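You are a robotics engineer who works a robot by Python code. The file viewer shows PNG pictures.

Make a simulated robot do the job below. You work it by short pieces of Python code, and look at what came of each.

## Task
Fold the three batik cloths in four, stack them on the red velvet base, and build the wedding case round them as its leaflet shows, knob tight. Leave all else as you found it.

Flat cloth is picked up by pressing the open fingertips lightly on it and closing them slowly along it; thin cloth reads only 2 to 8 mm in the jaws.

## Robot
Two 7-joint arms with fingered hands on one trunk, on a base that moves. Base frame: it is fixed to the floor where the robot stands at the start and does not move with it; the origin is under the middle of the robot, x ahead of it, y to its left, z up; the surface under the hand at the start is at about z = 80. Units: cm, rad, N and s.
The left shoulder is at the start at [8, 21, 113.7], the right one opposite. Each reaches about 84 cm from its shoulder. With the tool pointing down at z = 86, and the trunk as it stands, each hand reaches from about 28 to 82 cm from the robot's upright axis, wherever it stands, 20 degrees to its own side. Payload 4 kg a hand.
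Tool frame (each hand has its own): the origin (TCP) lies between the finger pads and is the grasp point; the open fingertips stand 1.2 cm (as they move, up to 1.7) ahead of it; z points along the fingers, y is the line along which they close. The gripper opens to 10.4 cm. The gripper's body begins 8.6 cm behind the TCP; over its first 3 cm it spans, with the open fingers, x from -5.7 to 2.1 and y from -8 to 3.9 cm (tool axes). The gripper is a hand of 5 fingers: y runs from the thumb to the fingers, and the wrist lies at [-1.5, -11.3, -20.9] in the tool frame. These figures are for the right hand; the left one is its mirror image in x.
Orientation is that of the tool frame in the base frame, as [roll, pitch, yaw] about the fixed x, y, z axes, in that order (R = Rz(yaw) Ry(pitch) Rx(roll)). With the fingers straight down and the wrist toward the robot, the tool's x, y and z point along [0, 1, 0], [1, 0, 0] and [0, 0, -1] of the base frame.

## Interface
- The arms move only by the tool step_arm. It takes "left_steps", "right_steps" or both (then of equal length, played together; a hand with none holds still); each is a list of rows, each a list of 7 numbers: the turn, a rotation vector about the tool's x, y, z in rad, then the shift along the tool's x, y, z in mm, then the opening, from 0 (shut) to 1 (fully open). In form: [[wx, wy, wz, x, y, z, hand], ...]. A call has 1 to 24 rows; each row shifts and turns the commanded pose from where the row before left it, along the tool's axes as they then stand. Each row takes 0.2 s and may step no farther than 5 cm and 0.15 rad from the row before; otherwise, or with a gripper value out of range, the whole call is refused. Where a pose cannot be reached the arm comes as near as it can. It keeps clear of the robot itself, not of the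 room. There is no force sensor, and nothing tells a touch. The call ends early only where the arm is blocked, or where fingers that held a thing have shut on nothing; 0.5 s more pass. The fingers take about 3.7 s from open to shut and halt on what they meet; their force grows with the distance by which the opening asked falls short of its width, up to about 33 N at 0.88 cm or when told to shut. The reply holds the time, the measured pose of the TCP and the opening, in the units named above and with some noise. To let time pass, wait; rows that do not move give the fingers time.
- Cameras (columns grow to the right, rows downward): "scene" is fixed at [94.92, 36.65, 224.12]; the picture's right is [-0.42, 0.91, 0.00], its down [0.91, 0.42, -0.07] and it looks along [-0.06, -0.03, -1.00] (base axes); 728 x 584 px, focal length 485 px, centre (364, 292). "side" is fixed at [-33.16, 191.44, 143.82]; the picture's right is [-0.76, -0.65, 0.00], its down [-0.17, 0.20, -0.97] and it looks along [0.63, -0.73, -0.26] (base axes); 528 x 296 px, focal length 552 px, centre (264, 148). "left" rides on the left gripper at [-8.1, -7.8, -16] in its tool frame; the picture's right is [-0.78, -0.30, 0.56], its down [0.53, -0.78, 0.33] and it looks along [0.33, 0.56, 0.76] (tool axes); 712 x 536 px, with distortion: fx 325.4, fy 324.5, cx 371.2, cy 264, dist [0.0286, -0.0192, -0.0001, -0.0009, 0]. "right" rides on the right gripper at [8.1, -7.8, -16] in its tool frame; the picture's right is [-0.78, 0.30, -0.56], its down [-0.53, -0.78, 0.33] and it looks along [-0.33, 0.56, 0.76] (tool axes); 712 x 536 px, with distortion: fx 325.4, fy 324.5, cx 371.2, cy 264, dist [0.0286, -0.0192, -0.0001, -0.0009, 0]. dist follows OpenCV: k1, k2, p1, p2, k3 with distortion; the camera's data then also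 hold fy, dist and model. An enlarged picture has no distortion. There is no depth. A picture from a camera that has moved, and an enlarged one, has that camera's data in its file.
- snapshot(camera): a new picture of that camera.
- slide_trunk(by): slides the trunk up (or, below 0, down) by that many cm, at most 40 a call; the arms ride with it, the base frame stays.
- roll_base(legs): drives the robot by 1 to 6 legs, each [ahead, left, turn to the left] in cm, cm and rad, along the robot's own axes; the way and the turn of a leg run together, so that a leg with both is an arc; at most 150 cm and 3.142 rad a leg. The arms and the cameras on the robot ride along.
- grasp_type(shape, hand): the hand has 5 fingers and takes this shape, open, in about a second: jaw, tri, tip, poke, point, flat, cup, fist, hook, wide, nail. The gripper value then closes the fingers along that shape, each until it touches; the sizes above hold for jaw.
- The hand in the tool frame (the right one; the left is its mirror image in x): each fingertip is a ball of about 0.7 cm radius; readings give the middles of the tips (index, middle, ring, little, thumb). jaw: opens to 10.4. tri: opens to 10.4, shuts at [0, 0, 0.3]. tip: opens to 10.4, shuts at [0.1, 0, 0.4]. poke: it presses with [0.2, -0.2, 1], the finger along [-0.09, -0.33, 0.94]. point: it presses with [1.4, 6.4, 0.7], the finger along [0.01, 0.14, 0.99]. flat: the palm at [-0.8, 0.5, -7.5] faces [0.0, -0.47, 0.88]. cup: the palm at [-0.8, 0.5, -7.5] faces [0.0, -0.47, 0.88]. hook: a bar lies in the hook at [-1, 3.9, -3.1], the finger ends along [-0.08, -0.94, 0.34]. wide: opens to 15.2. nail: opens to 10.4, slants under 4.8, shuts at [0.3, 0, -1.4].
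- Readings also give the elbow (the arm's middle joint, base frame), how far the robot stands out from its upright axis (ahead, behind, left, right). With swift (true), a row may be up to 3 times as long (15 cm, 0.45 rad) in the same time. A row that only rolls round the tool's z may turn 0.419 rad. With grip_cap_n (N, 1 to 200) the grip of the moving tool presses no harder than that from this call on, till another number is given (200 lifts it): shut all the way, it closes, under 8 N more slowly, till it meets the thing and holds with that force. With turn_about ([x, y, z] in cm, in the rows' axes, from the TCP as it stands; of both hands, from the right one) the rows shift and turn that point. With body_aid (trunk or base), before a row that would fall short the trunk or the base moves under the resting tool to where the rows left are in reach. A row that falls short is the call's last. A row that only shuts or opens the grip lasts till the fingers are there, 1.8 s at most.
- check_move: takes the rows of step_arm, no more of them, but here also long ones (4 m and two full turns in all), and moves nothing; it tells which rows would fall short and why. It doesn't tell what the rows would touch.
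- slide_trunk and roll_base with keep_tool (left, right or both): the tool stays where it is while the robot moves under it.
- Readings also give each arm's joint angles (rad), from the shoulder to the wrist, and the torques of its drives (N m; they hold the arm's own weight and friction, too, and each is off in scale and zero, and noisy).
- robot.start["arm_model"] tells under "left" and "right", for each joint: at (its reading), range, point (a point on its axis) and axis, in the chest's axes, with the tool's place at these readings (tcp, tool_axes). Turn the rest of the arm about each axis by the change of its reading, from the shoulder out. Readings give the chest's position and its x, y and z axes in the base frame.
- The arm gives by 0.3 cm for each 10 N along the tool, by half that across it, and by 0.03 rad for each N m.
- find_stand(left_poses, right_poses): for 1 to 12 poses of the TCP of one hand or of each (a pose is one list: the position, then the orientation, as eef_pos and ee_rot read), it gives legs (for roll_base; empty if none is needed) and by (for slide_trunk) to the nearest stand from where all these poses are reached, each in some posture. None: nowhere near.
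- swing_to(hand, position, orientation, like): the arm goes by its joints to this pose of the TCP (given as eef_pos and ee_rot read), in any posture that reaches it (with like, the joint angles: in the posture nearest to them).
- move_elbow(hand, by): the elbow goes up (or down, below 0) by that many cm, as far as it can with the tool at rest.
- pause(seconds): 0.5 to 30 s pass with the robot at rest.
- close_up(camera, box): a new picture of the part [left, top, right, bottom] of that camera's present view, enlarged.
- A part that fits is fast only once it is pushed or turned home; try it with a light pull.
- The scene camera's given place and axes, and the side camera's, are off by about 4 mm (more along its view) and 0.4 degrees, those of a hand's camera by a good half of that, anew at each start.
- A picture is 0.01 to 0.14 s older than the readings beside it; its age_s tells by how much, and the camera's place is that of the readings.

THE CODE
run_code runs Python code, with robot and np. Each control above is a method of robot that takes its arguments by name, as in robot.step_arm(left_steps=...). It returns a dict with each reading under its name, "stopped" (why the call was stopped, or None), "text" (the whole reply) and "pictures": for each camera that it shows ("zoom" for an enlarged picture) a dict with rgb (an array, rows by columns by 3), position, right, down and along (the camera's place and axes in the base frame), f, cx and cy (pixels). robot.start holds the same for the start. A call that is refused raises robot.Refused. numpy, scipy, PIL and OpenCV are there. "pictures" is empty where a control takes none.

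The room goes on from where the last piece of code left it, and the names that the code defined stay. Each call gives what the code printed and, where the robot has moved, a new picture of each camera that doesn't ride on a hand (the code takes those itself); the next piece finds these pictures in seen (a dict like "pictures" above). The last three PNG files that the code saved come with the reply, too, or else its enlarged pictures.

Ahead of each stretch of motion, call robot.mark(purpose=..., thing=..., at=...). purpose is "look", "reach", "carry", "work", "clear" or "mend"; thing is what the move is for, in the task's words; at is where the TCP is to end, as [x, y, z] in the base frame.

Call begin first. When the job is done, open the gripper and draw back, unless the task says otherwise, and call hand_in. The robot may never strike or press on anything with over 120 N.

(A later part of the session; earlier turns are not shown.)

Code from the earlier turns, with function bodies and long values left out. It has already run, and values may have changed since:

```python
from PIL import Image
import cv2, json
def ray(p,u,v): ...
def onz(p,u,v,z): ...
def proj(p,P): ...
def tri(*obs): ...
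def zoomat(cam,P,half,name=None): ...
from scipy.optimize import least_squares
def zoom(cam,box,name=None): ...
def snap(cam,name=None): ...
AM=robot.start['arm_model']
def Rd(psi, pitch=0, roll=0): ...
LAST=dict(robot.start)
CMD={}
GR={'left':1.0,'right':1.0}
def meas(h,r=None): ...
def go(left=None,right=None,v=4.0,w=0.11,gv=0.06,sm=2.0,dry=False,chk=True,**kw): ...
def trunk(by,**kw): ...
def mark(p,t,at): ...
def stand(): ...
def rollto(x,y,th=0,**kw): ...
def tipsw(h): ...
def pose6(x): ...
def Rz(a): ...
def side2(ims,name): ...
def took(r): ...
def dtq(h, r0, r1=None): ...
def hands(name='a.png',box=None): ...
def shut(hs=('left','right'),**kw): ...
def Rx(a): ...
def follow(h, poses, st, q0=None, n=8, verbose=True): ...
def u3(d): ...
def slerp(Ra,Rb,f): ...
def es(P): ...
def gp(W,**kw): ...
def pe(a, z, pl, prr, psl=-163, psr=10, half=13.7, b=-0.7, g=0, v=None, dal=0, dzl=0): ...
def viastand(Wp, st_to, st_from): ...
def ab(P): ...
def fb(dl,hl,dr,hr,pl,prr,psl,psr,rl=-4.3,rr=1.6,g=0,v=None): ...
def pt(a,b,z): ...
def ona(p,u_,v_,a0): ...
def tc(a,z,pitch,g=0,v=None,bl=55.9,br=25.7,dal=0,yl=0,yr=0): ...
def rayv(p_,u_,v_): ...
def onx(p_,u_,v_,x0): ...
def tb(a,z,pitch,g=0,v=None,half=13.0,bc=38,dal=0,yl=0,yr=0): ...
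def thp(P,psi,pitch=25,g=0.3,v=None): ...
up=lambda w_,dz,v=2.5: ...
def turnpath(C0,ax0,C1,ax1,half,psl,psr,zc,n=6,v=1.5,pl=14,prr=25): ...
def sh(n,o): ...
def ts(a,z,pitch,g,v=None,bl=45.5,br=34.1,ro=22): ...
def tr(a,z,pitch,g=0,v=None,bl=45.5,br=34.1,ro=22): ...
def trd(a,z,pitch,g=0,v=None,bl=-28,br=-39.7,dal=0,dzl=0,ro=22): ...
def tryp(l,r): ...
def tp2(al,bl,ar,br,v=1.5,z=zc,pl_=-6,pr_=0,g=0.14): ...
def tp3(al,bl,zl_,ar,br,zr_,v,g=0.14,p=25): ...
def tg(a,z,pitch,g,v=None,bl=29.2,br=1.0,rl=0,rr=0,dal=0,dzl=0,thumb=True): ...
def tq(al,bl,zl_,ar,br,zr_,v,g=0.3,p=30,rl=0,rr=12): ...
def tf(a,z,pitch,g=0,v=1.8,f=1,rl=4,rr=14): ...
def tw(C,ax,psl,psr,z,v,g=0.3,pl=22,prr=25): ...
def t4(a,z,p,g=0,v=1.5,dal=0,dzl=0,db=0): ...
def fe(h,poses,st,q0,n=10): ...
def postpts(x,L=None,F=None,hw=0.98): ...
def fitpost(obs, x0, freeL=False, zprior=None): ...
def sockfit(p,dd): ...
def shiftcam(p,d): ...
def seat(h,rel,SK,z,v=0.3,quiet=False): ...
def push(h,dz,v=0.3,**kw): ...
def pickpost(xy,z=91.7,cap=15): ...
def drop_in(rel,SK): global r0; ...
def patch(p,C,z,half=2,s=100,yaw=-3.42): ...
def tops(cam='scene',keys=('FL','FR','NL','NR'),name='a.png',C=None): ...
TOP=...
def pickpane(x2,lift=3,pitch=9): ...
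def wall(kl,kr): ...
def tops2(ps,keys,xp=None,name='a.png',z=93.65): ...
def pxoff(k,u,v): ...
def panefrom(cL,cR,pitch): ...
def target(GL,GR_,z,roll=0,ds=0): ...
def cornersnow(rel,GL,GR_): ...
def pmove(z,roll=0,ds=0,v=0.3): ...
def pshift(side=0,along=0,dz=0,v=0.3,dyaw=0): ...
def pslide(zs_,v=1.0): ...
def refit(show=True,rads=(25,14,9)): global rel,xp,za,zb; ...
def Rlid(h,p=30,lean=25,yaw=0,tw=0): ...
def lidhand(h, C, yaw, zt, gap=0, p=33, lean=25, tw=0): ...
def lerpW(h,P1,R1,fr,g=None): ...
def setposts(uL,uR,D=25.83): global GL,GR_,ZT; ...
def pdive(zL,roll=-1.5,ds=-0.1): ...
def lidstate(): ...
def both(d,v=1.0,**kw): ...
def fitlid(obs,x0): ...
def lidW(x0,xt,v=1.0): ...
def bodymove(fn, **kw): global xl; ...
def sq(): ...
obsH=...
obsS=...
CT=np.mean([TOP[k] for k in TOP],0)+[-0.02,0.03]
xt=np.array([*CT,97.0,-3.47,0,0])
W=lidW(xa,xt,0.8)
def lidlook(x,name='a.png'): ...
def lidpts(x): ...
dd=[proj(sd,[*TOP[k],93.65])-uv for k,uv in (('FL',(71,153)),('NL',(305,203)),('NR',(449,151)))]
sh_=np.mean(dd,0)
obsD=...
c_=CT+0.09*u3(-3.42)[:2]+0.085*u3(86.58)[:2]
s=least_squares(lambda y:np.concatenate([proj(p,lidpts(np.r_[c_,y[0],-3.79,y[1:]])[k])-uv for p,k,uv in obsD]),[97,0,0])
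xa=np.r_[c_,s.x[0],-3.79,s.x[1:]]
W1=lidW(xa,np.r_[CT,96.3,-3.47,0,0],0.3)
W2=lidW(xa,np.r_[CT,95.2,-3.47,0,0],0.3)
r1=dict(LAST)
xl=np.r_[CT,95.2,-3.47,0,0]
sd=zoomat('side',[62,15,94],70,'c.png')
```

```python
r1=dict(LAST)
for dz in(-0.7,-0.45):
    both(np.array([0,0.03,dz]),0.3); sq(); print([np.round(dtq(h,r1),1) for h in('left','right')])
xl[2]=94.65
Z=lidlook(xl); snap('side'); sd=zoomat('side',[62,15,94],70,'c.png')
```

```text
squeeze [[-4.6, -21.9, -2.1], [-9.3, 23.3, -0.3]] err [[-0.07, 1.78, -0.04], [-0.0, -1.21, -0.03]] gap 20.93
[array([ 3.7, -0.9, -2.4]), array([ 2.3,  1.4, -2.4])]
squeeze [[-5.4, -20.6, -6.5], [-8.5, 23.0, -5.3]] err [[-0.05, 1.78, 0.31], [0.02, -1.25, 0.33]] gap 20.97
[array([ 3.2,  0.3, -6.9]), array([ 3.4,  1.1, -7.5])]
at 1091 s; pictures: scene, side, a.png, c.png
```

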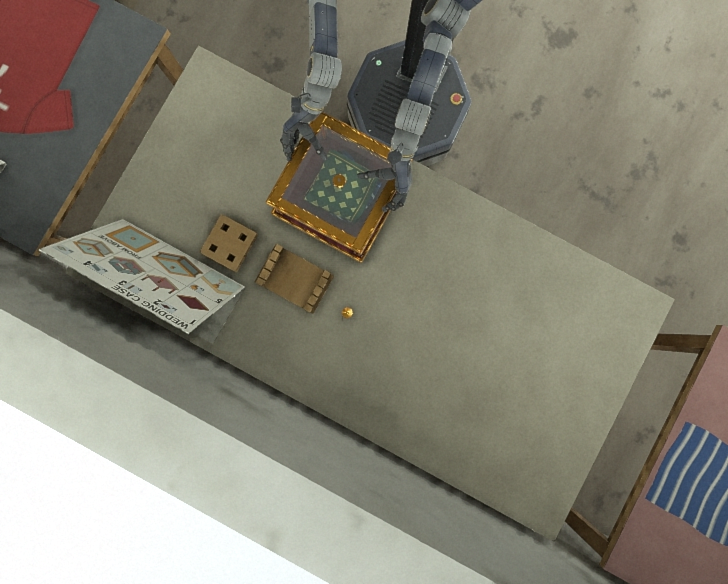

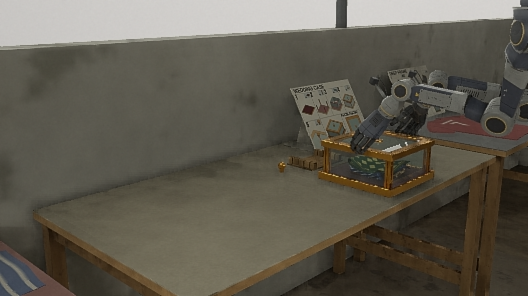

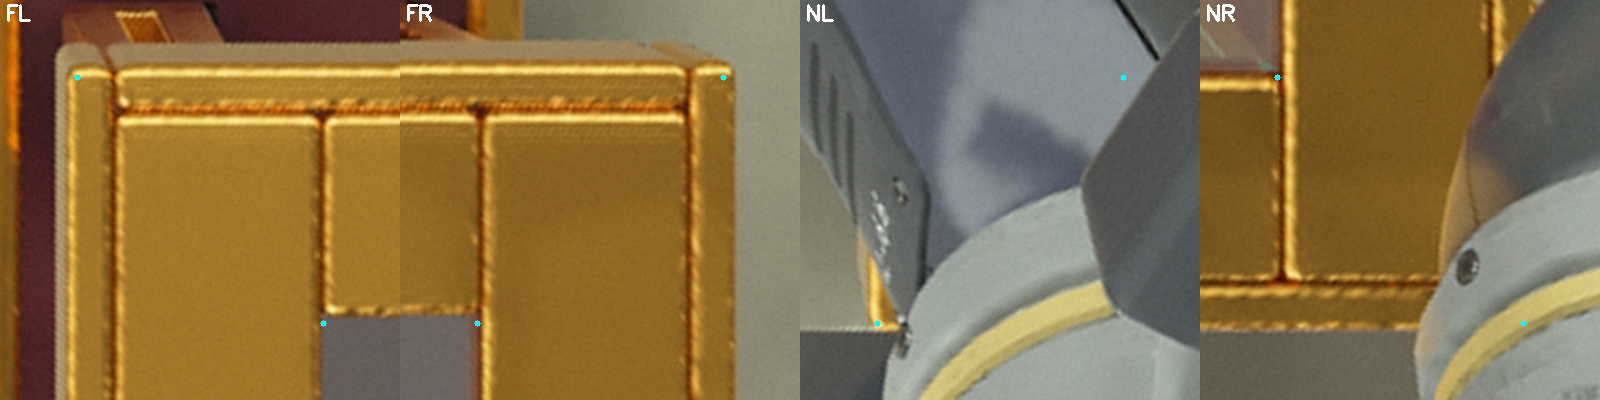

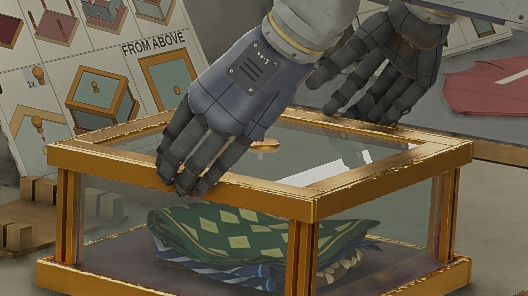

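```python
mark('work','lid',list(CMD['right'][0]))
z0=[meas(h)[0][2] for h in('left','right')]
both(np.array([0,0,-0.55]),0.3); sq(); print([np.round(dtq(h,r1),1) for h in('left','right')],[round(meas(h)[0][2]-z,2) for h,z in zip(('left','right'),z0)])
snap('side'); snap('left'); snap('right'); snap('scene')
KN=np.array([93.7,32.6,82.5])
k1=zoomat('side',KN,12); k2=zoomat('left',KN,30); k3=zoomat('right',KN,30); k4=zoomat('scene',KN,15)
side2([k1['rgb'],k4['rgb']],'a.png'); side2([k2['rgb'],k3['rgb']],'b.png'); sd=zoomat('side',[62,15,94],70,'c.png')
```

```text
squeeze [[-6.6, -21.7, -13.0], [-7.1, 23.8, -12.5]] err [[-0.06, 1.78, 0.75], [0.05, -1.25, 0.77]] gap 20.97
[array([  2.4,  -0.9, -13.5]), array([  4.9,   2. , -14.7])] [np.float64(-0.11), np.float64(-0.11)]
at 1092 s; pictures: scene, side, a.png, b.png, c.png
```

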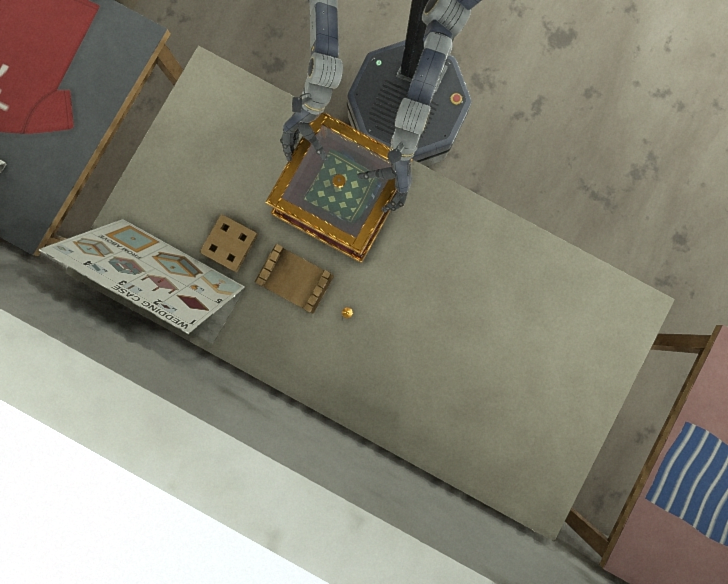

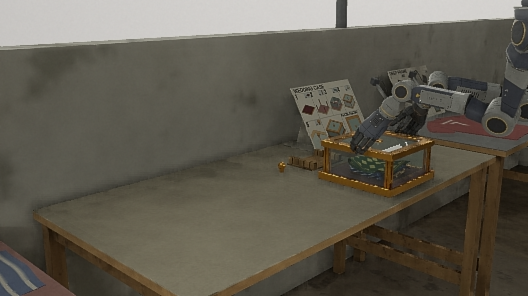

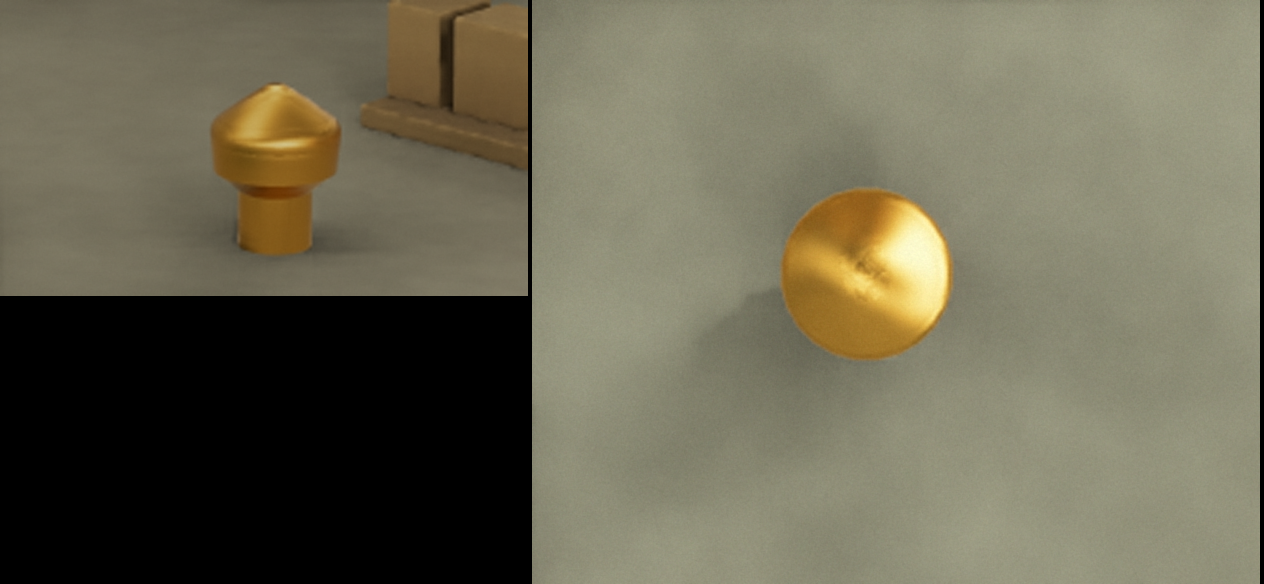

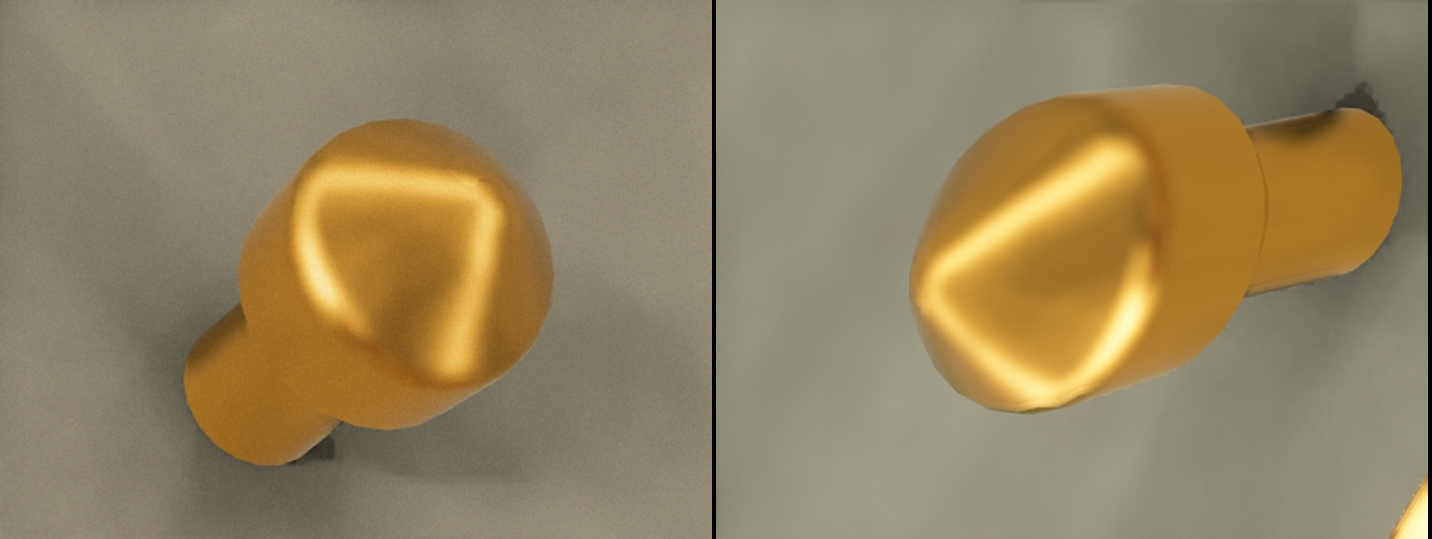

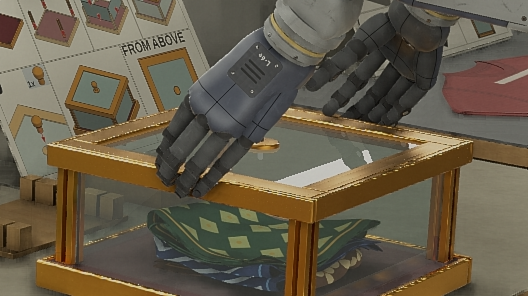

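```python
for k in(k1,k2,k3,k4): print(k['f'],k['rgb'].shape,np.round(k['position'],1),round(k['f']/((KN-k['position'])@k['along']),1))
c4=onz(k4,867-532,273,83.5); print('scene head centre',c4, np.linalg.norm(onz(k4,953-532,273,83.5)-onz(k4,781-532,273,83.5)))
kc=c4[:2]
o=k1['position']; dirh=np.r_[kc-o[:2],0]; dirh/=np.linalg.norm(dirh)
def onv(p,u,v,C):
    o,d=ray(p,u,v); t=((np.r_[C,0]-o)@dirh)/(d@dirh); return o+t*d
side_=np.cross(dirh,[0,0,1])
for nm,u,v in [('tip',275,83),('headL top',211,128),('headR top',341,130),('headL bot',215,170),('headR bot',337,170),('stemL',238,195),('stemL bot',238,242),('stemR bot',312,242)]:
    q=onv(k1,u,v,kc); print(nm,round((q-np.r_[kc,0])@side_,2),round(q[2],2))
print(tri((k2,488,192),(k3,925-716,290),(k4,867-532,272)))
```

```text
8837.5 (296, 528, 3) [-33.  191.1 143.8] 41.7
3893.5 (539, 712, 3) [ 58.2  28.  116.2] 91.7
3773.4 (539, 712, 3) [ 56.7   3.1 116.6] 93.8
7760.4 (584, 728, 3) [ 95.1  36.8 224.5] 54.7
scene head centre [93.69 32.11 83.5 ] 3.12185088192249
tip 0.02 84.03
headL top -1.51 82.89
headR top 1.61 82.87
headL bot -1.41 81.84
headR bot 1.52 81.86
stemL -0.85 81.21
stemL bot -0.84 80.03
stemR bot 0.94 80.05
(array([93.62, 32.28, 84.26]), [0.17, 0.2, 0.17])
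at 1092 s; pictures: none, as the robot has not moved
```

```python
print(AM['left']['range'],AM['right']['range'])
KP=np.array([93.66,32.2,82.4]); SC=np.array([62.15,15.24,97.6])
def sweep(h,st,q0,pit=3,C=SC):
    out={}
    q=follow(h,[(C+[0,0,0.01],Rd(0,pit)),(C,Rd(0,pit))],st,q0=q0,n=20,verbose=False)[-1][0]
    for sg in(1,-1):
        ps_=[sg*a for a in range(0,241,10)]
        o=follow(h,[(C,Rd(a,pit)) for a in ps_],st,q0=q,n=3,verbose=False); last=None
        for a,(qq,err,mg) in zip(ps_,o):
            if err>0.05 or mg<0.08: break
            last=(a,np.round(qq,1))
        out[sg]=last
    return out
for st_ in[(22,14,-0.6,126),(22,14,-0.6,136),(22,20,-0.6,132),(10,14,-0.6,132),(-1,15.4,-0.6,136)]:
    for h,q0 in(('left',[0.1,0.9,1.0,1.3,-0.2,-1.3,-0.6]),('right',[0.1,0.9,-1.0,1.3,0.2,-1.3,0.8])):
        print(st_,h,sweep(h,st_,np.array(q0)))
```

```text
[[-1.8675, 1.8675], [-1.15192, 2.16421], [-2.56563, 2.56563], [0.03491, 2.56563], [-2.86234, 2.86234], [-2.00713, 2.00713], [-3.00197, 3.00197]] [[-1.8675, 1.8675], [-1.15192, 2.16421], [-2.56563, 2.56563], [0.03491, 2.56563], [-2.86234, 2.86234], [-2.00713, 2.00713], [-3.00197, 3.00197]]
(22, 14, -0.6, 126) left {1: (50, array([-1.4,  0.6,  0.8,  1.7, -1.2, -1.9,  1.1])), -1: (-70, array([-0.9,  0.5,  0.8,  1.9,  0.3, -1.9, -1. ]))}
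(22, 14, -0.6, 126) right {1: (160, array([ 0.1,  1.2, -1.2,  1.1,  1.7, -1.9, -1.8])), -1: (0, array([ 0.1,  0.6, -1.2,  2. , -0. , -1.9,  1.1]))}
(22, 14, -0.6, 136) left {1: (80, array([-1.3,  0.7,  0.9,  1.3, -1.2, -1.9,  1.8])), -1: (-100, array([-0.8,  0.5,  0.9,  1.5,  0.4, -1.9, -1.6]))}
(22, 14, -0.6, 136) right {1: (210, array([-0.2,  1.2, -1.6,  0.7,  1.7, -1.9, -2.7])), -1: (-30, array([-0.1,  0.5, -1.1,  1.6, -0.3, -1.9,  1.6]))}
(22, 20, -0.6, 132) left {1: (70, array([-1.4,  0.8,  0.9,  1.2, -1.3, -1.9,  1.7])), -1: (-100, array([-0.9,  0.6,  0.7,  1.5,  0.4, -1.9, -1.4]))}
(22, 20, -0.6, 132) right {1: (180, array([ 0.1,  1.2, -1.4,  1. ,  1.7, -1.9, -2.2])), -1: (-20, array([ 0.3,  0.3, -1.3,  1.9, -0.4, -1.8,  1.2]))}
(10, 14, -0.6, 132) left {1: (100, array([-0.8,  1.1,  0.9,  0.5, -1.4, -1.9,  2.1])), -1: (-110, array([-0.4,  0.9,  0.6,  0.9,  0.3, -1.9, -1.8]))}
(10, 14, -0.6, 132) right {1: (140, array([-0.1,  1.3, -1.1,  0.3,  1.6, -1.7, -2. ])), -1: (-50, array([-0.3,  0.9, -0.8,  1.1, -0.1, -1.9,  1.7]))}
(-1, 15.4, -0.6, 136) left {1: (60, array([-0.6,  1.2,  0.7,  0.1, -1.4, -1.4,  1.7])), -1: (-80, array([-0.3,  1.1,  0.7,  0.4,  0.1, -1.3, -1.5]))}
(-1, 15.4, -0.6, 136) right {1: (80, array([-0. ,  1.1, -0.9,  0.4,  1.5, -1.1, -1.3])), -1: (-50, array([-0.4,  1.1, -0.8,  0.4,  0. , -1.5,  1.7]))}
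at 1092 s; pictures: none, as the robot has not moved
```

```python
for st_ in[(26,14,-0.6,135.8),(28,14,-0.6,135.8),(26,20,-0.6,135.8),(26,8,-0.6,135.8),(24,14,-8,135.8),(26,14,-0.6,142),(22,14,-0.6,142)]:
    sw=sweep('left',st_,np.array([0.1,0.9,1.0,1.3,-0.2,-1.3,-0.6]))
    pk=[follow('left',[(KP+[-10,0,15],Rd(a,3)),(KP,Rd(a,3))],st_,q0=np.array([0.1,0.9,1.0,1.3,-0.2,-1.3,-0.6]),n=10,verbose=False)[-1] for a in(0,)]
    print(st_,sw[1][0],sw[-1][0],[(np.round(q,1),round(e,2),round(m,2)) for q,e,m in pk])
```

```text
(26, 14, -0.6, 135.8) 50 -90 [(array([-0.2,  0.8,  0.9,  0.5, -0.5, -0.4, -0.3]), np.float64(0.0), np.float64(0.42))]
(28, 14, -0.6, 135.8) 40 -90 [(array([-0.3,  0.7,  0.9,  0.6, -0.4, -0.5, -0.4]), np.float64(0.0), np.float64(0.59))]
(26, 20, -0.6, 135.8) 60 -110 [(array([-0.3,  0.8,  0.9,  0.4, -0.7, -0.4,  0. ]), np.float64(0.0), np.float64(0.37))]
(26, 8, -0.6, 135.8) 50 -70 [(array([-0.1,  0.8,  0.9,  0.4, -0.3, -0.5, -0.5]), np.float64(0.0), np.float64(0.4))]
(24, 14, -8, 135.8) 50 -70 [(array([-0.1,  0.8,  0.9,  0.5, -0.4, -0.5, -0.4]), np.float64(0.0), np.float64(0.48))]
(26, 14, -0.6, 142) 70 -70 [(array([ 0. ,  0.9,  0.6,  0. , -1.2, -0.1,  0.6]), np.float64(11.1), np.float64(0.0))]
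(22, 14, -0.6, 142) 100 -120 [(array([ 0.1,  1. ,  0.8,  0. , -1.9, -0.1,  1. ]), np.float64(17.67), np.float64(0.0))]
at 1092 s; pictures: none, as the robot has not moved
```

```python
eb=u3(86.55); mark('clear','lid',list(CMD['right'][0]-3.5*eb+[0,0,6]))
Pl,Pr=CMD['left'][0],CMD['right'][0]
go(left=[(Pl+2.1*eb+[0,0,0.8],None,None,0.5),(Pl+3.4*eb+[0,0,1.3],None,None,1),(Pl+4.5*eb+[0,0,6],None,None,2.5)],right=[(Pr-1.65*eb+[0,0,0.8],None,None,0.5),(Pr-3*eb+[0,0,1.3],None,None,1),(Pr-4*eb+[0,0,6],None,None,2.5)],sm=0.5,chk=False)
Z=lidlook(xl); snap('side'); sd=zoomat('side',[62,15,92],70,'c.png')
st_=(22,22,-0.6,142)
print(sweep('left',st_,np.array([0.1,0.9,1.0,1.3,-0.2,-1.3,-0.6])))
fe('left',[(KP+[-10,0,15],Rd(0,3)),(KP,Rd(0,3))],(22,22,-0.6,128),np.array([0.1,0.9,1.0,1.3,-0.2,-1.3,-0.6]))
```

```text
l t1095 [ 62.23  28.82 102.56] ypr [ 67.76  29.31 -40.71] err [ 0.02  0.17 -0.05] w 9.68 q [-0.7  0.7  0.9  1.4 -0.4 -1.2  1.3]
r t1095 [ 60.52   2.58 102.62] ypr [-75.09  29.51  40.74] err [ 0.04  0.32 -0.01] w 10.4 q [ 0.2  0.5 -0.6  1.5  0.  -1.4  2.1]
{1: (120, array([-0.9,  1.1,  1.1,  0.2, -1.2, -1.9,  2.8])), -1: (-200, array([-0.7,  1.1,  0.2,  0.1,  0. , -1.9, -2.8]))}
   [84. 32. 97.] err 0.0 mg 0.77 [-0.7  0.8  0.8  1.4 -0.5 -1.2 -0.1] elbow [ 44.  29. 106.]
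   [94. 32. 82.] err 0.0 mg 0.40 [-0.3  0.9  0.8  0.4 -0.7 -0.6  0.1] elbow [ 52.  34. 109.]
at 1098 s; pictures: scene, side, a.png, c.png
```

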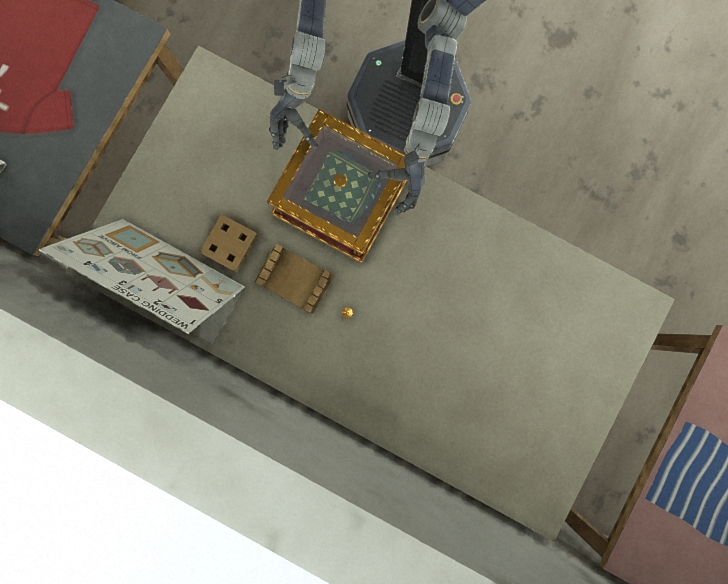

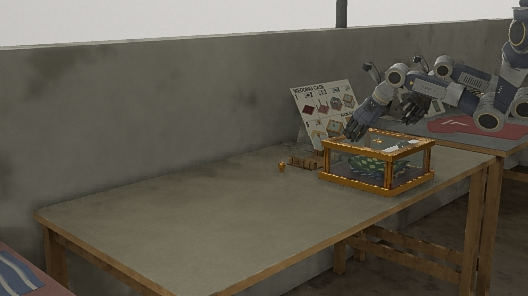

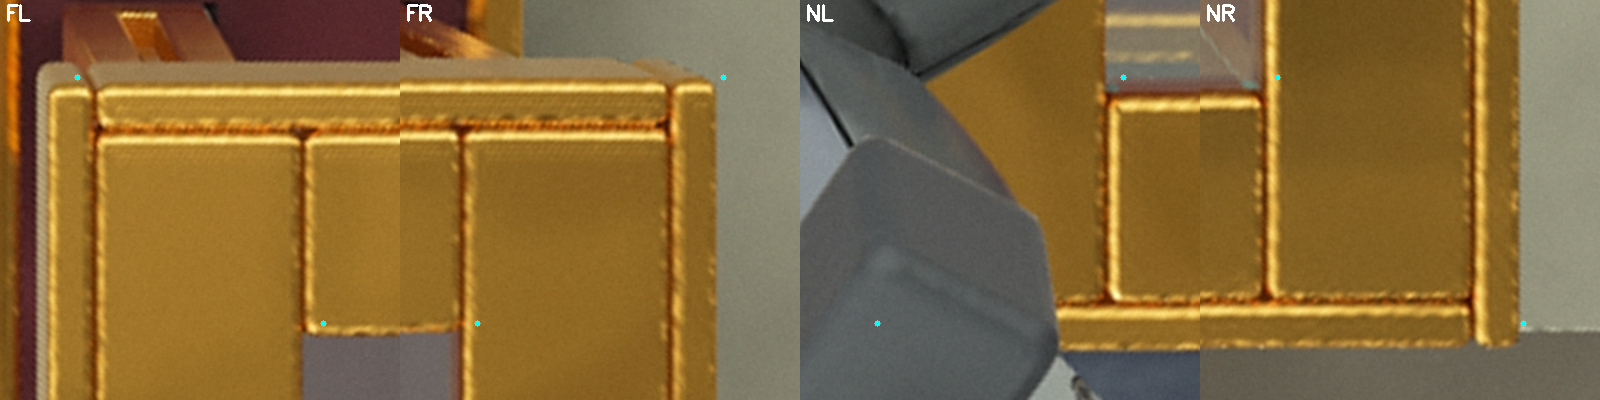

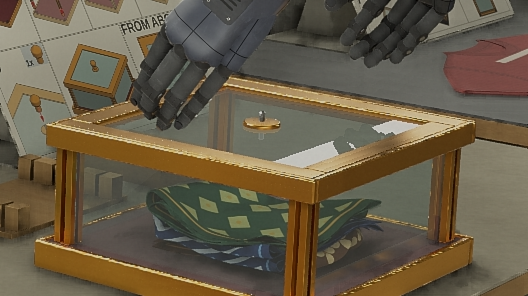

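```python
st=stand(); st2=(22,22,-0.6,st[3]); ql=np.array(LAST['left_joint angles']); qr=np.array(LAST['right_joint angles'])
RS=Rd(70,25)
wl=viastand((np.array([91,32,100.]),Rd(0,3)),st2,st); wr=viastand((np.array([59,-7,108.]),RS),st2,st)
mid=(np.array([50,-10,108.]),Rd(-5,10))
q1=fe('left',[CMD['left'],wl],st,ql,n=30); q2=fe('right',[CMD['right'],mid,wr],st,qr,n=30)
fe('left',[(KP+[-2.6,0,9.8],Rd(0,3)),(KP,Rd(0,3))],(22,22,-0.6,128),q1)
fe('right',[(np.array([59,-7,114.]),RS),(np.array([59,1.5,95.]),RS)],(22,22,-0.6,142),q2)
for a in(100,50,0,-50,-100,-140):
    pass
q3=fe('left',[(SC,Rd(a,3)) for a in(0,50,100,50,0,-50,-100,-140)],(22,22,-0.6,142),q1)
```

```text
[ 62.  29. 103.] err 0.0 mg 0.77 [-0.7  0.7  0.9  1.4 -0.4 -1.2  1.3] elbow [ 20.  24. 112.]
   [ 68.  26. 100.] err 0.0 mg 0.90 [-0.4  0.8  0.4  0.9 -0.4 -1.   0.1] elbow [ 26.  28. 114.]
   [ 60.   2. 103.] err 0.0 mg 0.62 [ 0.3  0.5 -0.6  1.5  0.  -1.4  2.1] elbow [ 20. -10. 109.]
   [ 50. -10. 108.] err 0.0 mg 0.61 [ 1.   0.4 -1.   2.   0.2 -1.4  0.2] elbow [ 12. -16. 108.]
   [ 36. -13. 108.] err 0.0 mg 0.12 [ 1.4  0.5 -0.9  1.6  1.6 -1.9 -1.3] elbow [  7. -19. 109.]
   [91. 32. 92.] err 0.0 mg 0.90 [-0.4  0.8  0.4  0.9 -0.3 -1.   0. ] elbow [ 49.  34. 106.]
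   [94. 32. 82.] err 0.0 mg 0.40 [-0.3  0.9  0.4  0.4 -0.4 -0.6  0.2] elbow [ 52.  36. 108.]
   [ 59.  -7. 114.] err 0.0 mg 0.12 [ 1.5  0.5 -0.9  1.6  1.6 -1.9 -1.3] elbow [ 30. -13. 115.]
   [59.  2. 95.] err 0.0 mg 0.32 [ 1.5  0.1 -1.   1.3  1.2 -1.7 -1.8] elbow [ 28.  -2. 112.]
   [62. 15. 98.] err 0.0 mg 0.73 [-1.1  0.2  0.3  1.5 -0.6 -1.3  0.9] elbow [ 31.  40. 112.]
   [62. 15. 98.] err 0.0 mg 0.28 [-1.2  0.5  0.3  1.1 -0.8 -1.7  1.7] elbow [ 35.  30. 115.]
   [62. 15. 98.] err 0.0 mg 0.08 [-1.   0.9  0.5  0.5 -0.8 -1.9  2.5] elbow [ 41.  23. 122.]
   [62. 15. 98.] err 0.0 mg 0.28 [-1.2  0.5  0.3  1.1 -0.9 -1.7  1.7] elbow [ 34.  30. 115.]
   [62. 15. 98.] err 0.0 mg 0.73 [-1.1  0.2  0.3  1.5 -0.6 -1.3  0.9] elbow [ 31.  40. 112.]
   [62. 15. 98.] err 0.0 mg 0.95 [-0.9  0.1  0.4  1.6  0.2 -1.  -0.3] elbow [ 30.  42. 112.]
   [62. 15. 98.] err 0.0 mg 0.47 [-0.7  0.4  0.4  1.3  0.6 -1.5 -1.4] elbow [ 37.  36. 114.]
   [62. 15. 98.] err 0.0 mg 0.18 [-0.5  0.7  0.2  0.8  0.5 -1.8 -2. ] elbow [ 45.  34. 118.]
at 1098 s; pictures: none, as the robot has not moved
```

```python
RS=Rd(65,28)
wr=viastand((np.array([63,-9,104.]),RS),st2,st)
q2=fe('right',[CMD['right'],mid,wr],st,qr,n=30)
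mark('reach','knob',[93.66,32.2,82.7])
took(robot.grasp_type(shape='tri',hand='left')); GR['left']=1
go(left=lerpW('left',*wl,[0.5,1.0],0.5),right=[(np.array([52,-7,106.]),Rd(-8,12),0.6),wr+(0.2,)],w=0.13,tips=True)
rollto(22,22,-0.6); trunk(-7.8)
ps=hands('a.png'); kz=zoomat('left',KN,60,'b.png'); print(LAST['left_fingertips'])
```

```text
[ 60.   2. 103.] err 0.0 mg 0.62 [ 0.3  0.5 -0.6  1.5  0.  -1.4  2.1] elbow [ 20. -10. 109.]
   [ 50. -10. 108.] err 0.0 mg 0.61 [ 1.   0.4 -1.   2.   0.2 -1.4  0.2] elbow [ 12. -16. 108.]
   [ 40. -15. 104.] err 0.0 mg 0.26 [ 1.4  0.5 -0.9  1.4  1.6 -1.7 -1.4] elbow [  8. -20. 110.]
l t1106 [68.07 25.76 99.91] ypr [ 0.02 -3.01 -0.11] err [ 0.05  0.14 -0.09] w 5.24 q [-0.4  0.8  0.4  1.  -0.3 -1.   0. ]
   tips [-0.83, 3.29, 0.39] [0.9, 3.29, 0.43] [-0.02, -3.41, 0.32]
r t1106 [ 40.15 -15.24 103.98] ypr [ 65.33 -28.22  -0.13] err [ 0.09  0.17 -0.02] w 1.92 q [ 1.5  0.6 -1.   1.4  1.6 -1.7 -1.4]
   tips [0.62, 1.73, 0.39] [-1.06, 1.83, 0.42] [-0.14, -1.95, 0.24]
base [ 21.86  21.97  -0.55 135.83] None
chest [22.49, 22.07, 128.06] None
[[-0.83, 3.29, 0.39], [0.9, 3.29, 0.43], [2.5, -0.7, -5.5], [3.57, -0.84, -6.16], [-0.02, -3.41, 0.32]]
at 1109 s; pictures: scene, side, a.png, b.png
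```

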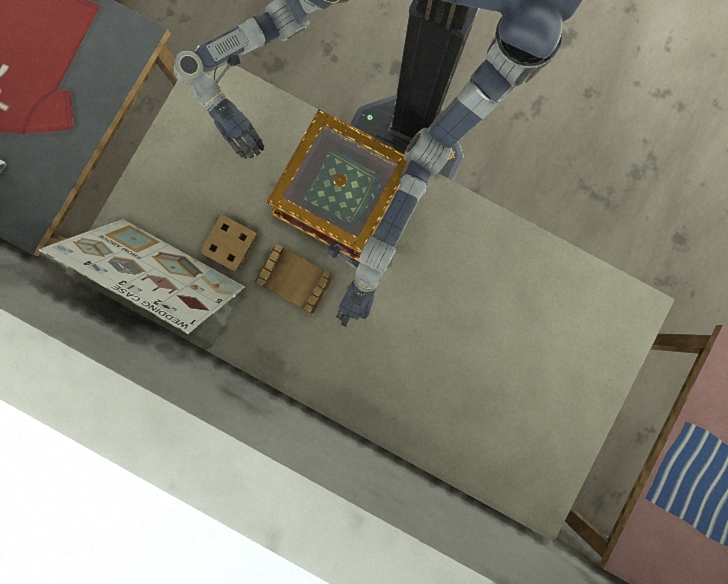

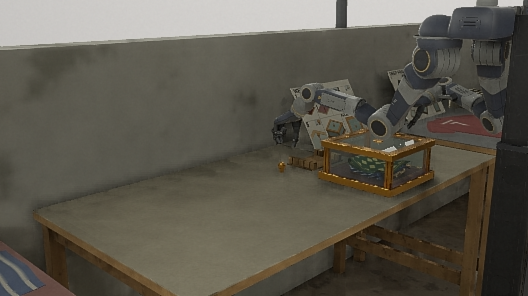

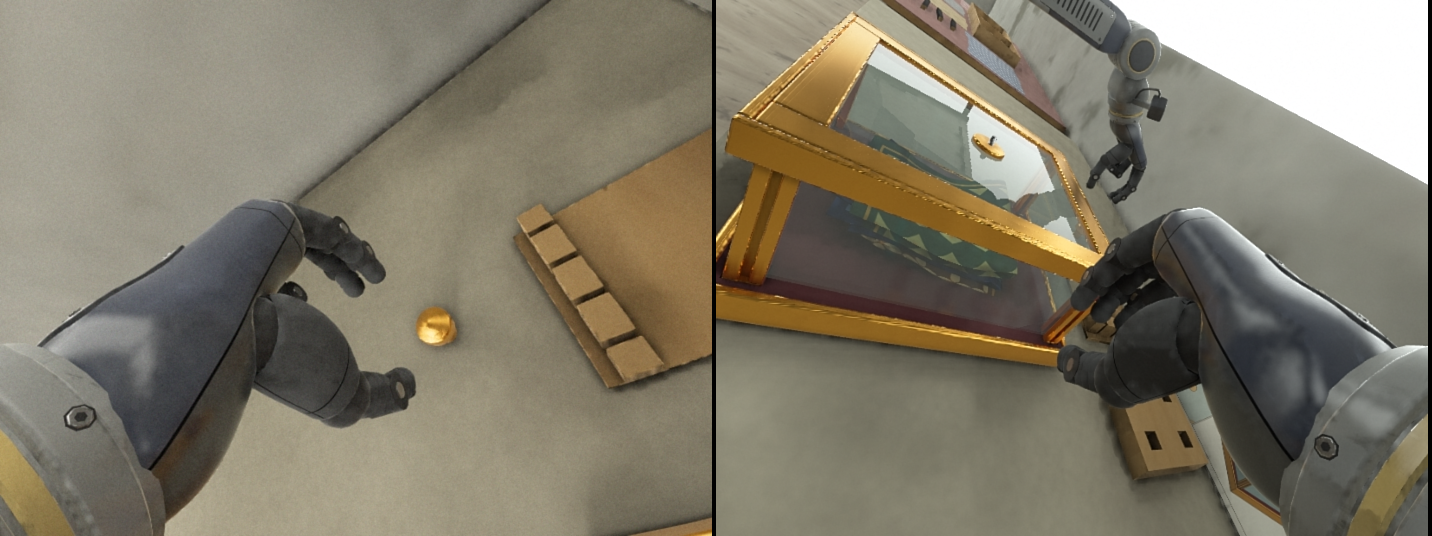

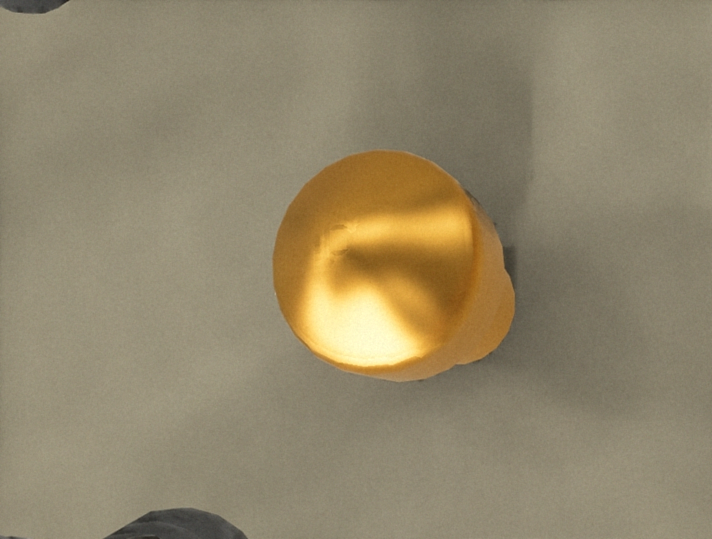

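```python
kc=onz(kz,375,260,82.95); print(kc, onz(kz,335,243,84.1))
Rk=Rd(0,1); Pk=np.r_[kc[:2],82.42]-Rk@[0.03,0.05,0.36]
go(left=[(Pk+[0,0,4],Rk,0.48,2.5),(Pk,Rk,0.44,1.0)],sm=1,tips=True)
kz=zoom('left',[280,230,480,400],'b.png'); print(np.round(tipsw('left'),2)); snap('side'); zoomat('side',KN,20,'c.png')
```

```text
[93.51 32.12 82.95] [93.5  32.18 84.1 ]
l t1111 [93.46 32.15 82.73] ypr [ 0.01 -1.01 -0.11] err [ 0.01  0.06 -0.05] w 4.56 q [-0.3  0.9  0.4  0.5 -0.4 -0.7  0.2]
   tips [-0.87, 3.0, 0.36] [0.92, 2.93, 0.33] [0.0, -3.17, 0.27]
[[96.47 31.28 82.42]
 [96.4  33.07 82.45]
 [92.67 34.63 88.33]
 [92.51 35.73 88.87]
 [90.3  32.15 82.4 ]]
at 1111 s; pictures: scene, side, b.png, c.png
```

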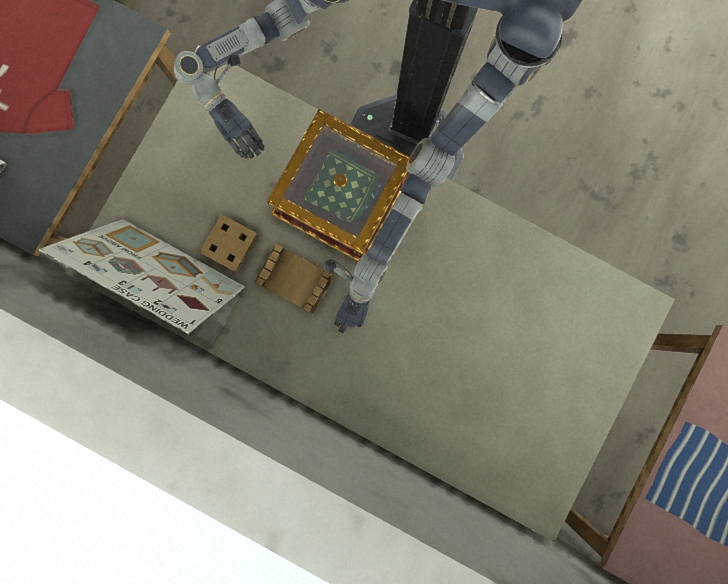

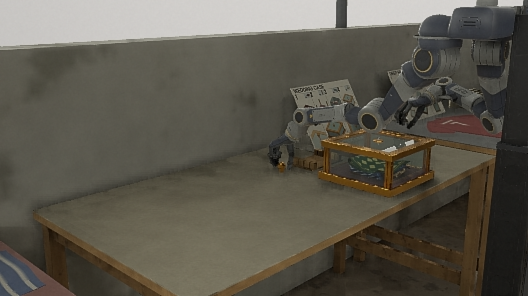

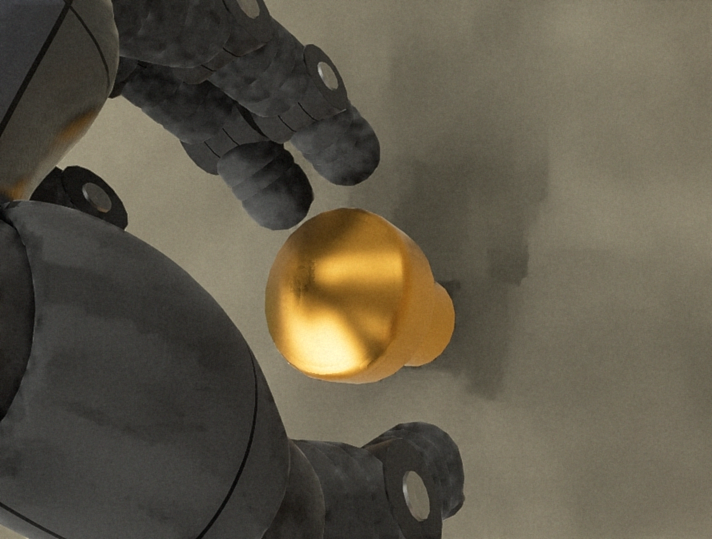

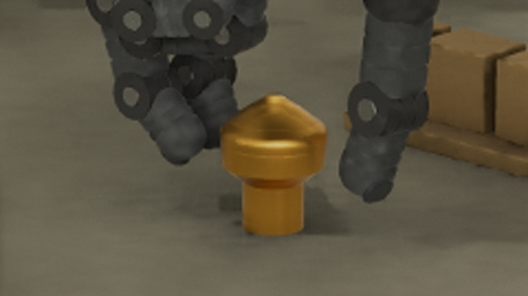

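```python
go(left=[(Pk,Rk,0.32)],sm=0,gv=0.04,chk=False,quiet=True,grip_cap_n=12)
shut(('left',),grip_cap_n=12)
go(left=[(Pk+[0,0,2],Rk,None,0.8)],sm=0,chk=False,tips=True,grip_cap_n=200)
kz=zoom('left',[280,230,480,400],'b.png'); snap('side'); ks=zoomat('side',KN+[0,0,2],20,'c.png')
```

```text
l t1114 [93.45 32.1  82.69] ypr [ 0.01 -1.01 -0.11] err [-0.    0.01 -0.09] w 2.24 q [-0.3  0.9  0.4  0.5 -0.4 -0.7  0.2]
   tips [-0.92, 1.57, 0.4] [0.95, 1.68, 0.27] [0.03, -2.31, 0.32]
l t1115 [93.46 32.08 84.68] ypr [ 0.01 -1.01 -0.11] err [ 0.01 -0.01 -0.1 ] w 1.76 q [-0.3  0.9  0.4  0.6 -0.4 -0.8  0.1]
   tips [-0.32, 1.39, 0.38] [0.66, 1.52, 0.28] [-0.2, -2.3, 0.33]
at 1115 s; pictures: scene, side, b.png, c.png
```

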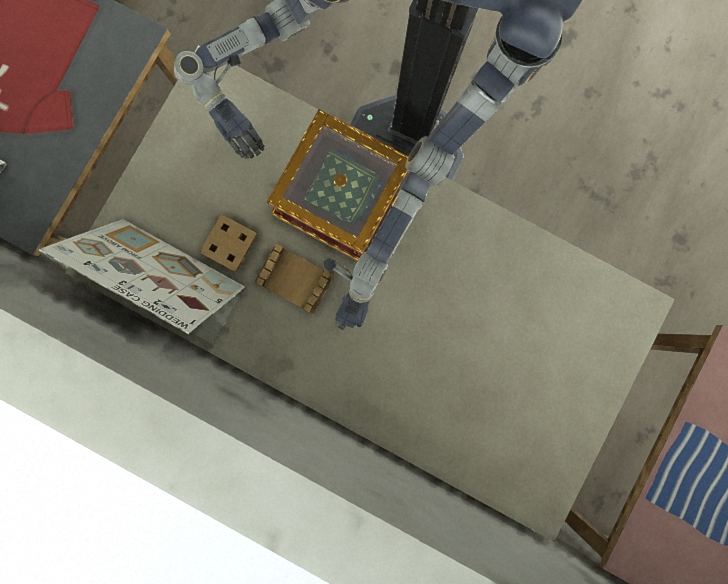

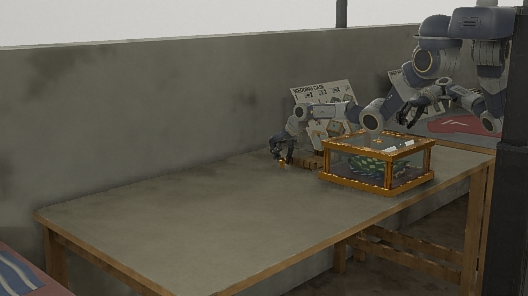

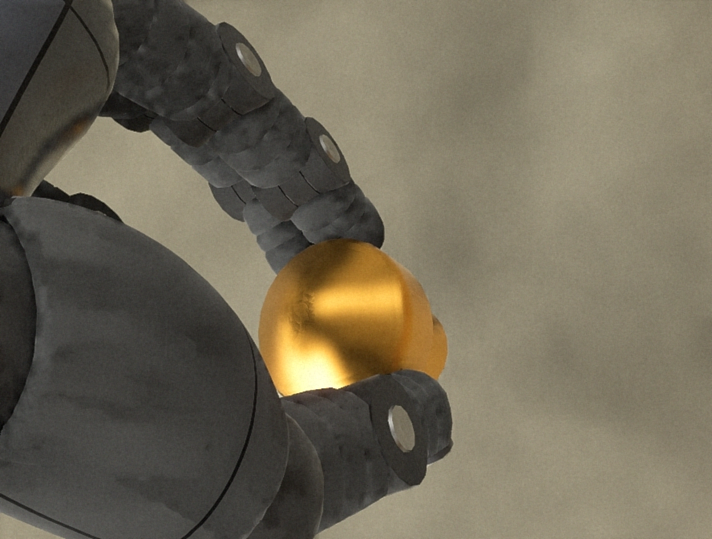

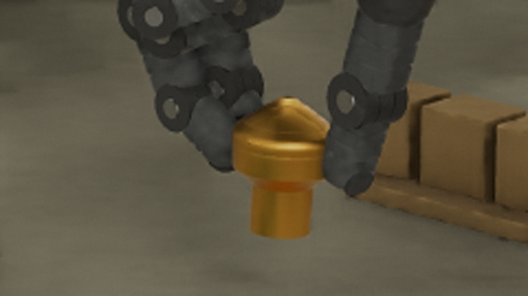

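```python
snap('scene'); snap('right'); snap('side'); S0=np.array([62.0,15.45,95.3])
s1=zoomat('scene',S0,15); s2=zoomat('right',S0,30); s3=zoomat('side',S0,16)
side2([s1['rgb'],s2['rgb']],'a.png'); Image.fromarray(s3['rgb']).resize((1056,592),Image.BICUBIC).save('b.png')
for s_ in(s1,s2,s3): print(proj(s_,S0),proj(s_,S0+[0,0,0.5]))
```

```text
[365.57 288.33] [364.36 279.53]
[361.03 273.44] [390.47 226.59]
[270.61 152.37] [271.77 131.04]
at 1115 s; pictures: a.png, b.png
```

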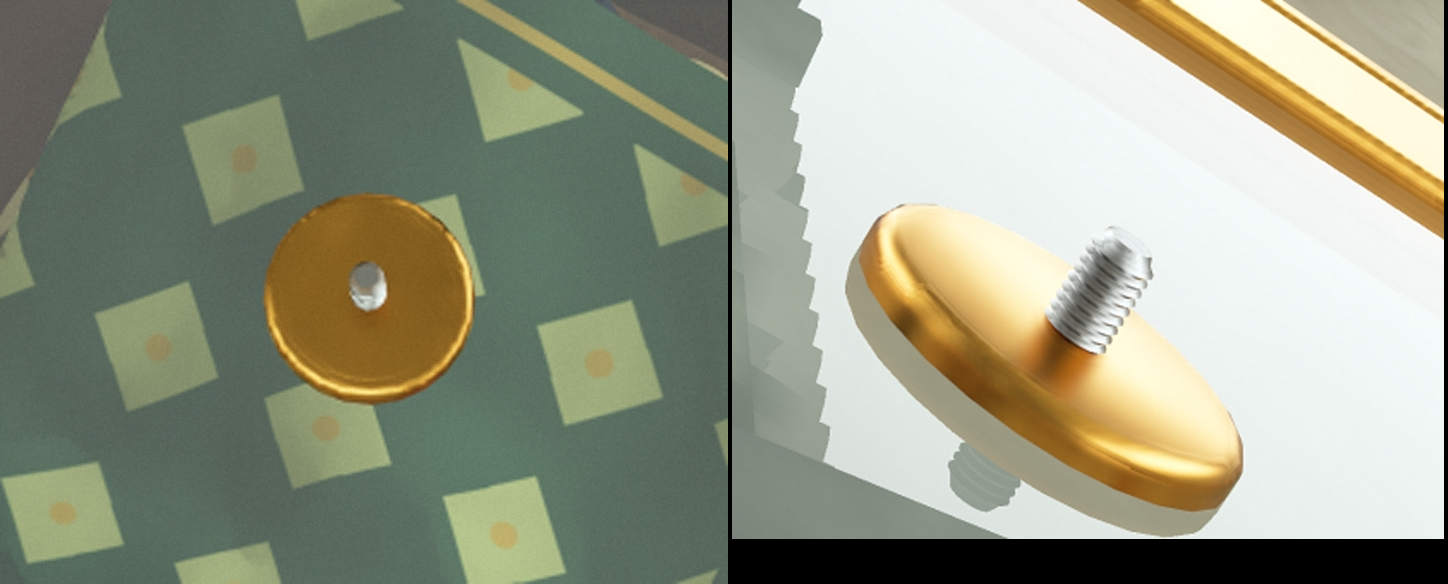

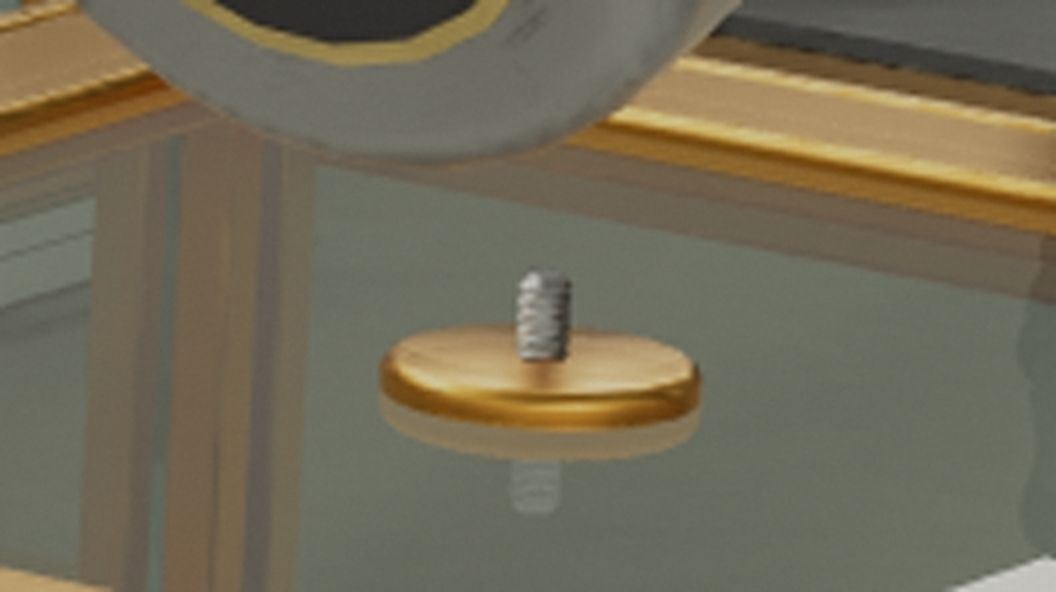

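```python
ST,e=tri((s1,367,276),(s2,396,240),(s3,273,136)); SB,e2=tri((s1,369,294),(s2,343,333),(s3,271,178)); print(ST,e,SB,e2)
print(onz(s1,367,276,ST[2]))
RSt=Rd(75,26)
def steady(z):
    m=np.array([-1.06,1.83,0.42]); tip=np.r_[CT,z]+Rz(-3.45)@[-2.5,-12.9,0]
    return tip-RSt@m,RSt
print(steady(96.5), (RSt@(np.array(LAST['right_fingertips'])-[-1.06,1.83,0.42]).T).T)
st_=(22,22,-0.55,142)
fe('right',[(CMD['right'][0]+[0,0,14],CMD['right'][1]),steady(96.5)],st_,np.array(LAST['right_joint angles']))
fe('left',[(CMD['left'][0]+[0,0,14],CMD['left'][1]),(np.array([80,26,102]),Rd(30,1)),(np.r_[ST[:2],100],Rd(80,1))],st_,np.array(LAST['left_joint angles']))
```

```text
[61.99 15.43 95.72] [0.08, 0.1, 0.04] [62.01 15.42 94.74] [0.09, 0.12, 0.05]
[61.91 15.45 95.72]
(array([57.36,  1.02, 96.08]), array([[-0.97,  0.23,  0.11],
       [ 0.26,  0.87,  0.42],
       [ 0.  ,  0.44, -0.9 ]])) [[-1.65  0.34 -0.02]
 [ 0.    0.    0.  ]
 [ 1.49 -0.69  0.37]
 [ 2.94 -1.36  1.51]
 [-1.79 -3.12 -1.5 ]]
   [ 63.  -9. 110.] err 0.0 mg 0.31 [ 1.4  0.6 -1.   1.4  1.6 -1.7 -1.4] elbow [ 30. -14. 116.]
   [57.  1. 96.] err 0.0 mg 0.21 [ 1.7  0.2 -1.2  1.3  1.2 -1.7 -1.8] elbow [ 28.  -4. 112.]
   [93. 32. 99.] err 0.0 mg 0.47 [-0.3  0.9  0.4  0.5 -0.4 -0.7  0.1] elbow [ 52.  36. 123.]
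   [ 80  26 102] err 0.0 mg 0.71 [-0.7  0.6  0.4  1.1 -0.8 -1.3  0.9] elbow [ 41.  32. 117.]
   [ 62.  15. 100.] err 0.0 mg 0.08 [-1.2  0.8  0.5  0.9 -0.9 -1.9  2.1] elbow [ 37.  25. 119.]
at 1115 s; pictures: none, as the robot has not moved
```

```python
def steady(z):
    m=np.array([-1.06,1.83,0.42]); tip=np.r_[CT,z]+Rz(-3.45)@[2.0,-12.9,0]
    return tip-RSt@m,RSt
mark('carry','knob',[62,15.4,99.8])
trunk(14)
kin=np.array([0.05,-0.45,2.66])   # knob's bottom centre in the tool frame, first guess
def khand(C,psi,pit=1): 
    R=Rd(psi,pit); return np.array(C)-R@kin,R
Wl=[(np.array([84,28,101.5]),Rd(22,1),None),khand(ST+[2,1.5,3.0],62)+(None,),khand(ST+[0,0,1.4],70)+(None,1.5)]
Wr=lerpW('right',*steady(98),[0.4,0.9])+[steady(96.3)+(None,1.5)]
go(left=Wl,right=Wr,sm=1.5,tips=True)
def klook(C=None):
    global s2,s3,s4
    C=ST+[0,0,1.0] if C is None else C
    snap('right'); snap('side'); snap('left'); s2=zoomat('right',C,60); s3=zoomat('side',C,16); s4=zoomat('left',C,70)
    side2([s2['rgb'],s4['rgb']],'a.png'); Image.fromarray(s3['rgb']).resize((1056,592),Image.BICUBIC).save('b.png')
klook(ST+[0,0,2])
```

```text
chest [22.56, 22.07, 141.97] None
l t1120 [62.07 15.77 99.84] ypr [69.8  -1.12 -0.11] err [-0.1  -0.02  0.05] w 1.52 q [-1.2  0.7  0.5  1.  -0.9 -1.9  1.9]
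   tips [-1.18, 0.95, 0.32] [0.91, 1.83, 0.44] [0.01, -1.91, 0.2]
r t1120 [61.79  0.72 95.91] ypr [ 75.18 -25.82   0.  ] err [-0.06 -0.03  0.03] w 1.92 q [ 1.4  0.3 -1.1  1.2  1.4 -1.6 -1.8]
   tips [0.62, 1.73, 0.39] [-1.06, 1.83, 0.42] [-0.14, -1.95, 0.24]
at 1120 s; pictures: scene, side, a.png, b.png
```

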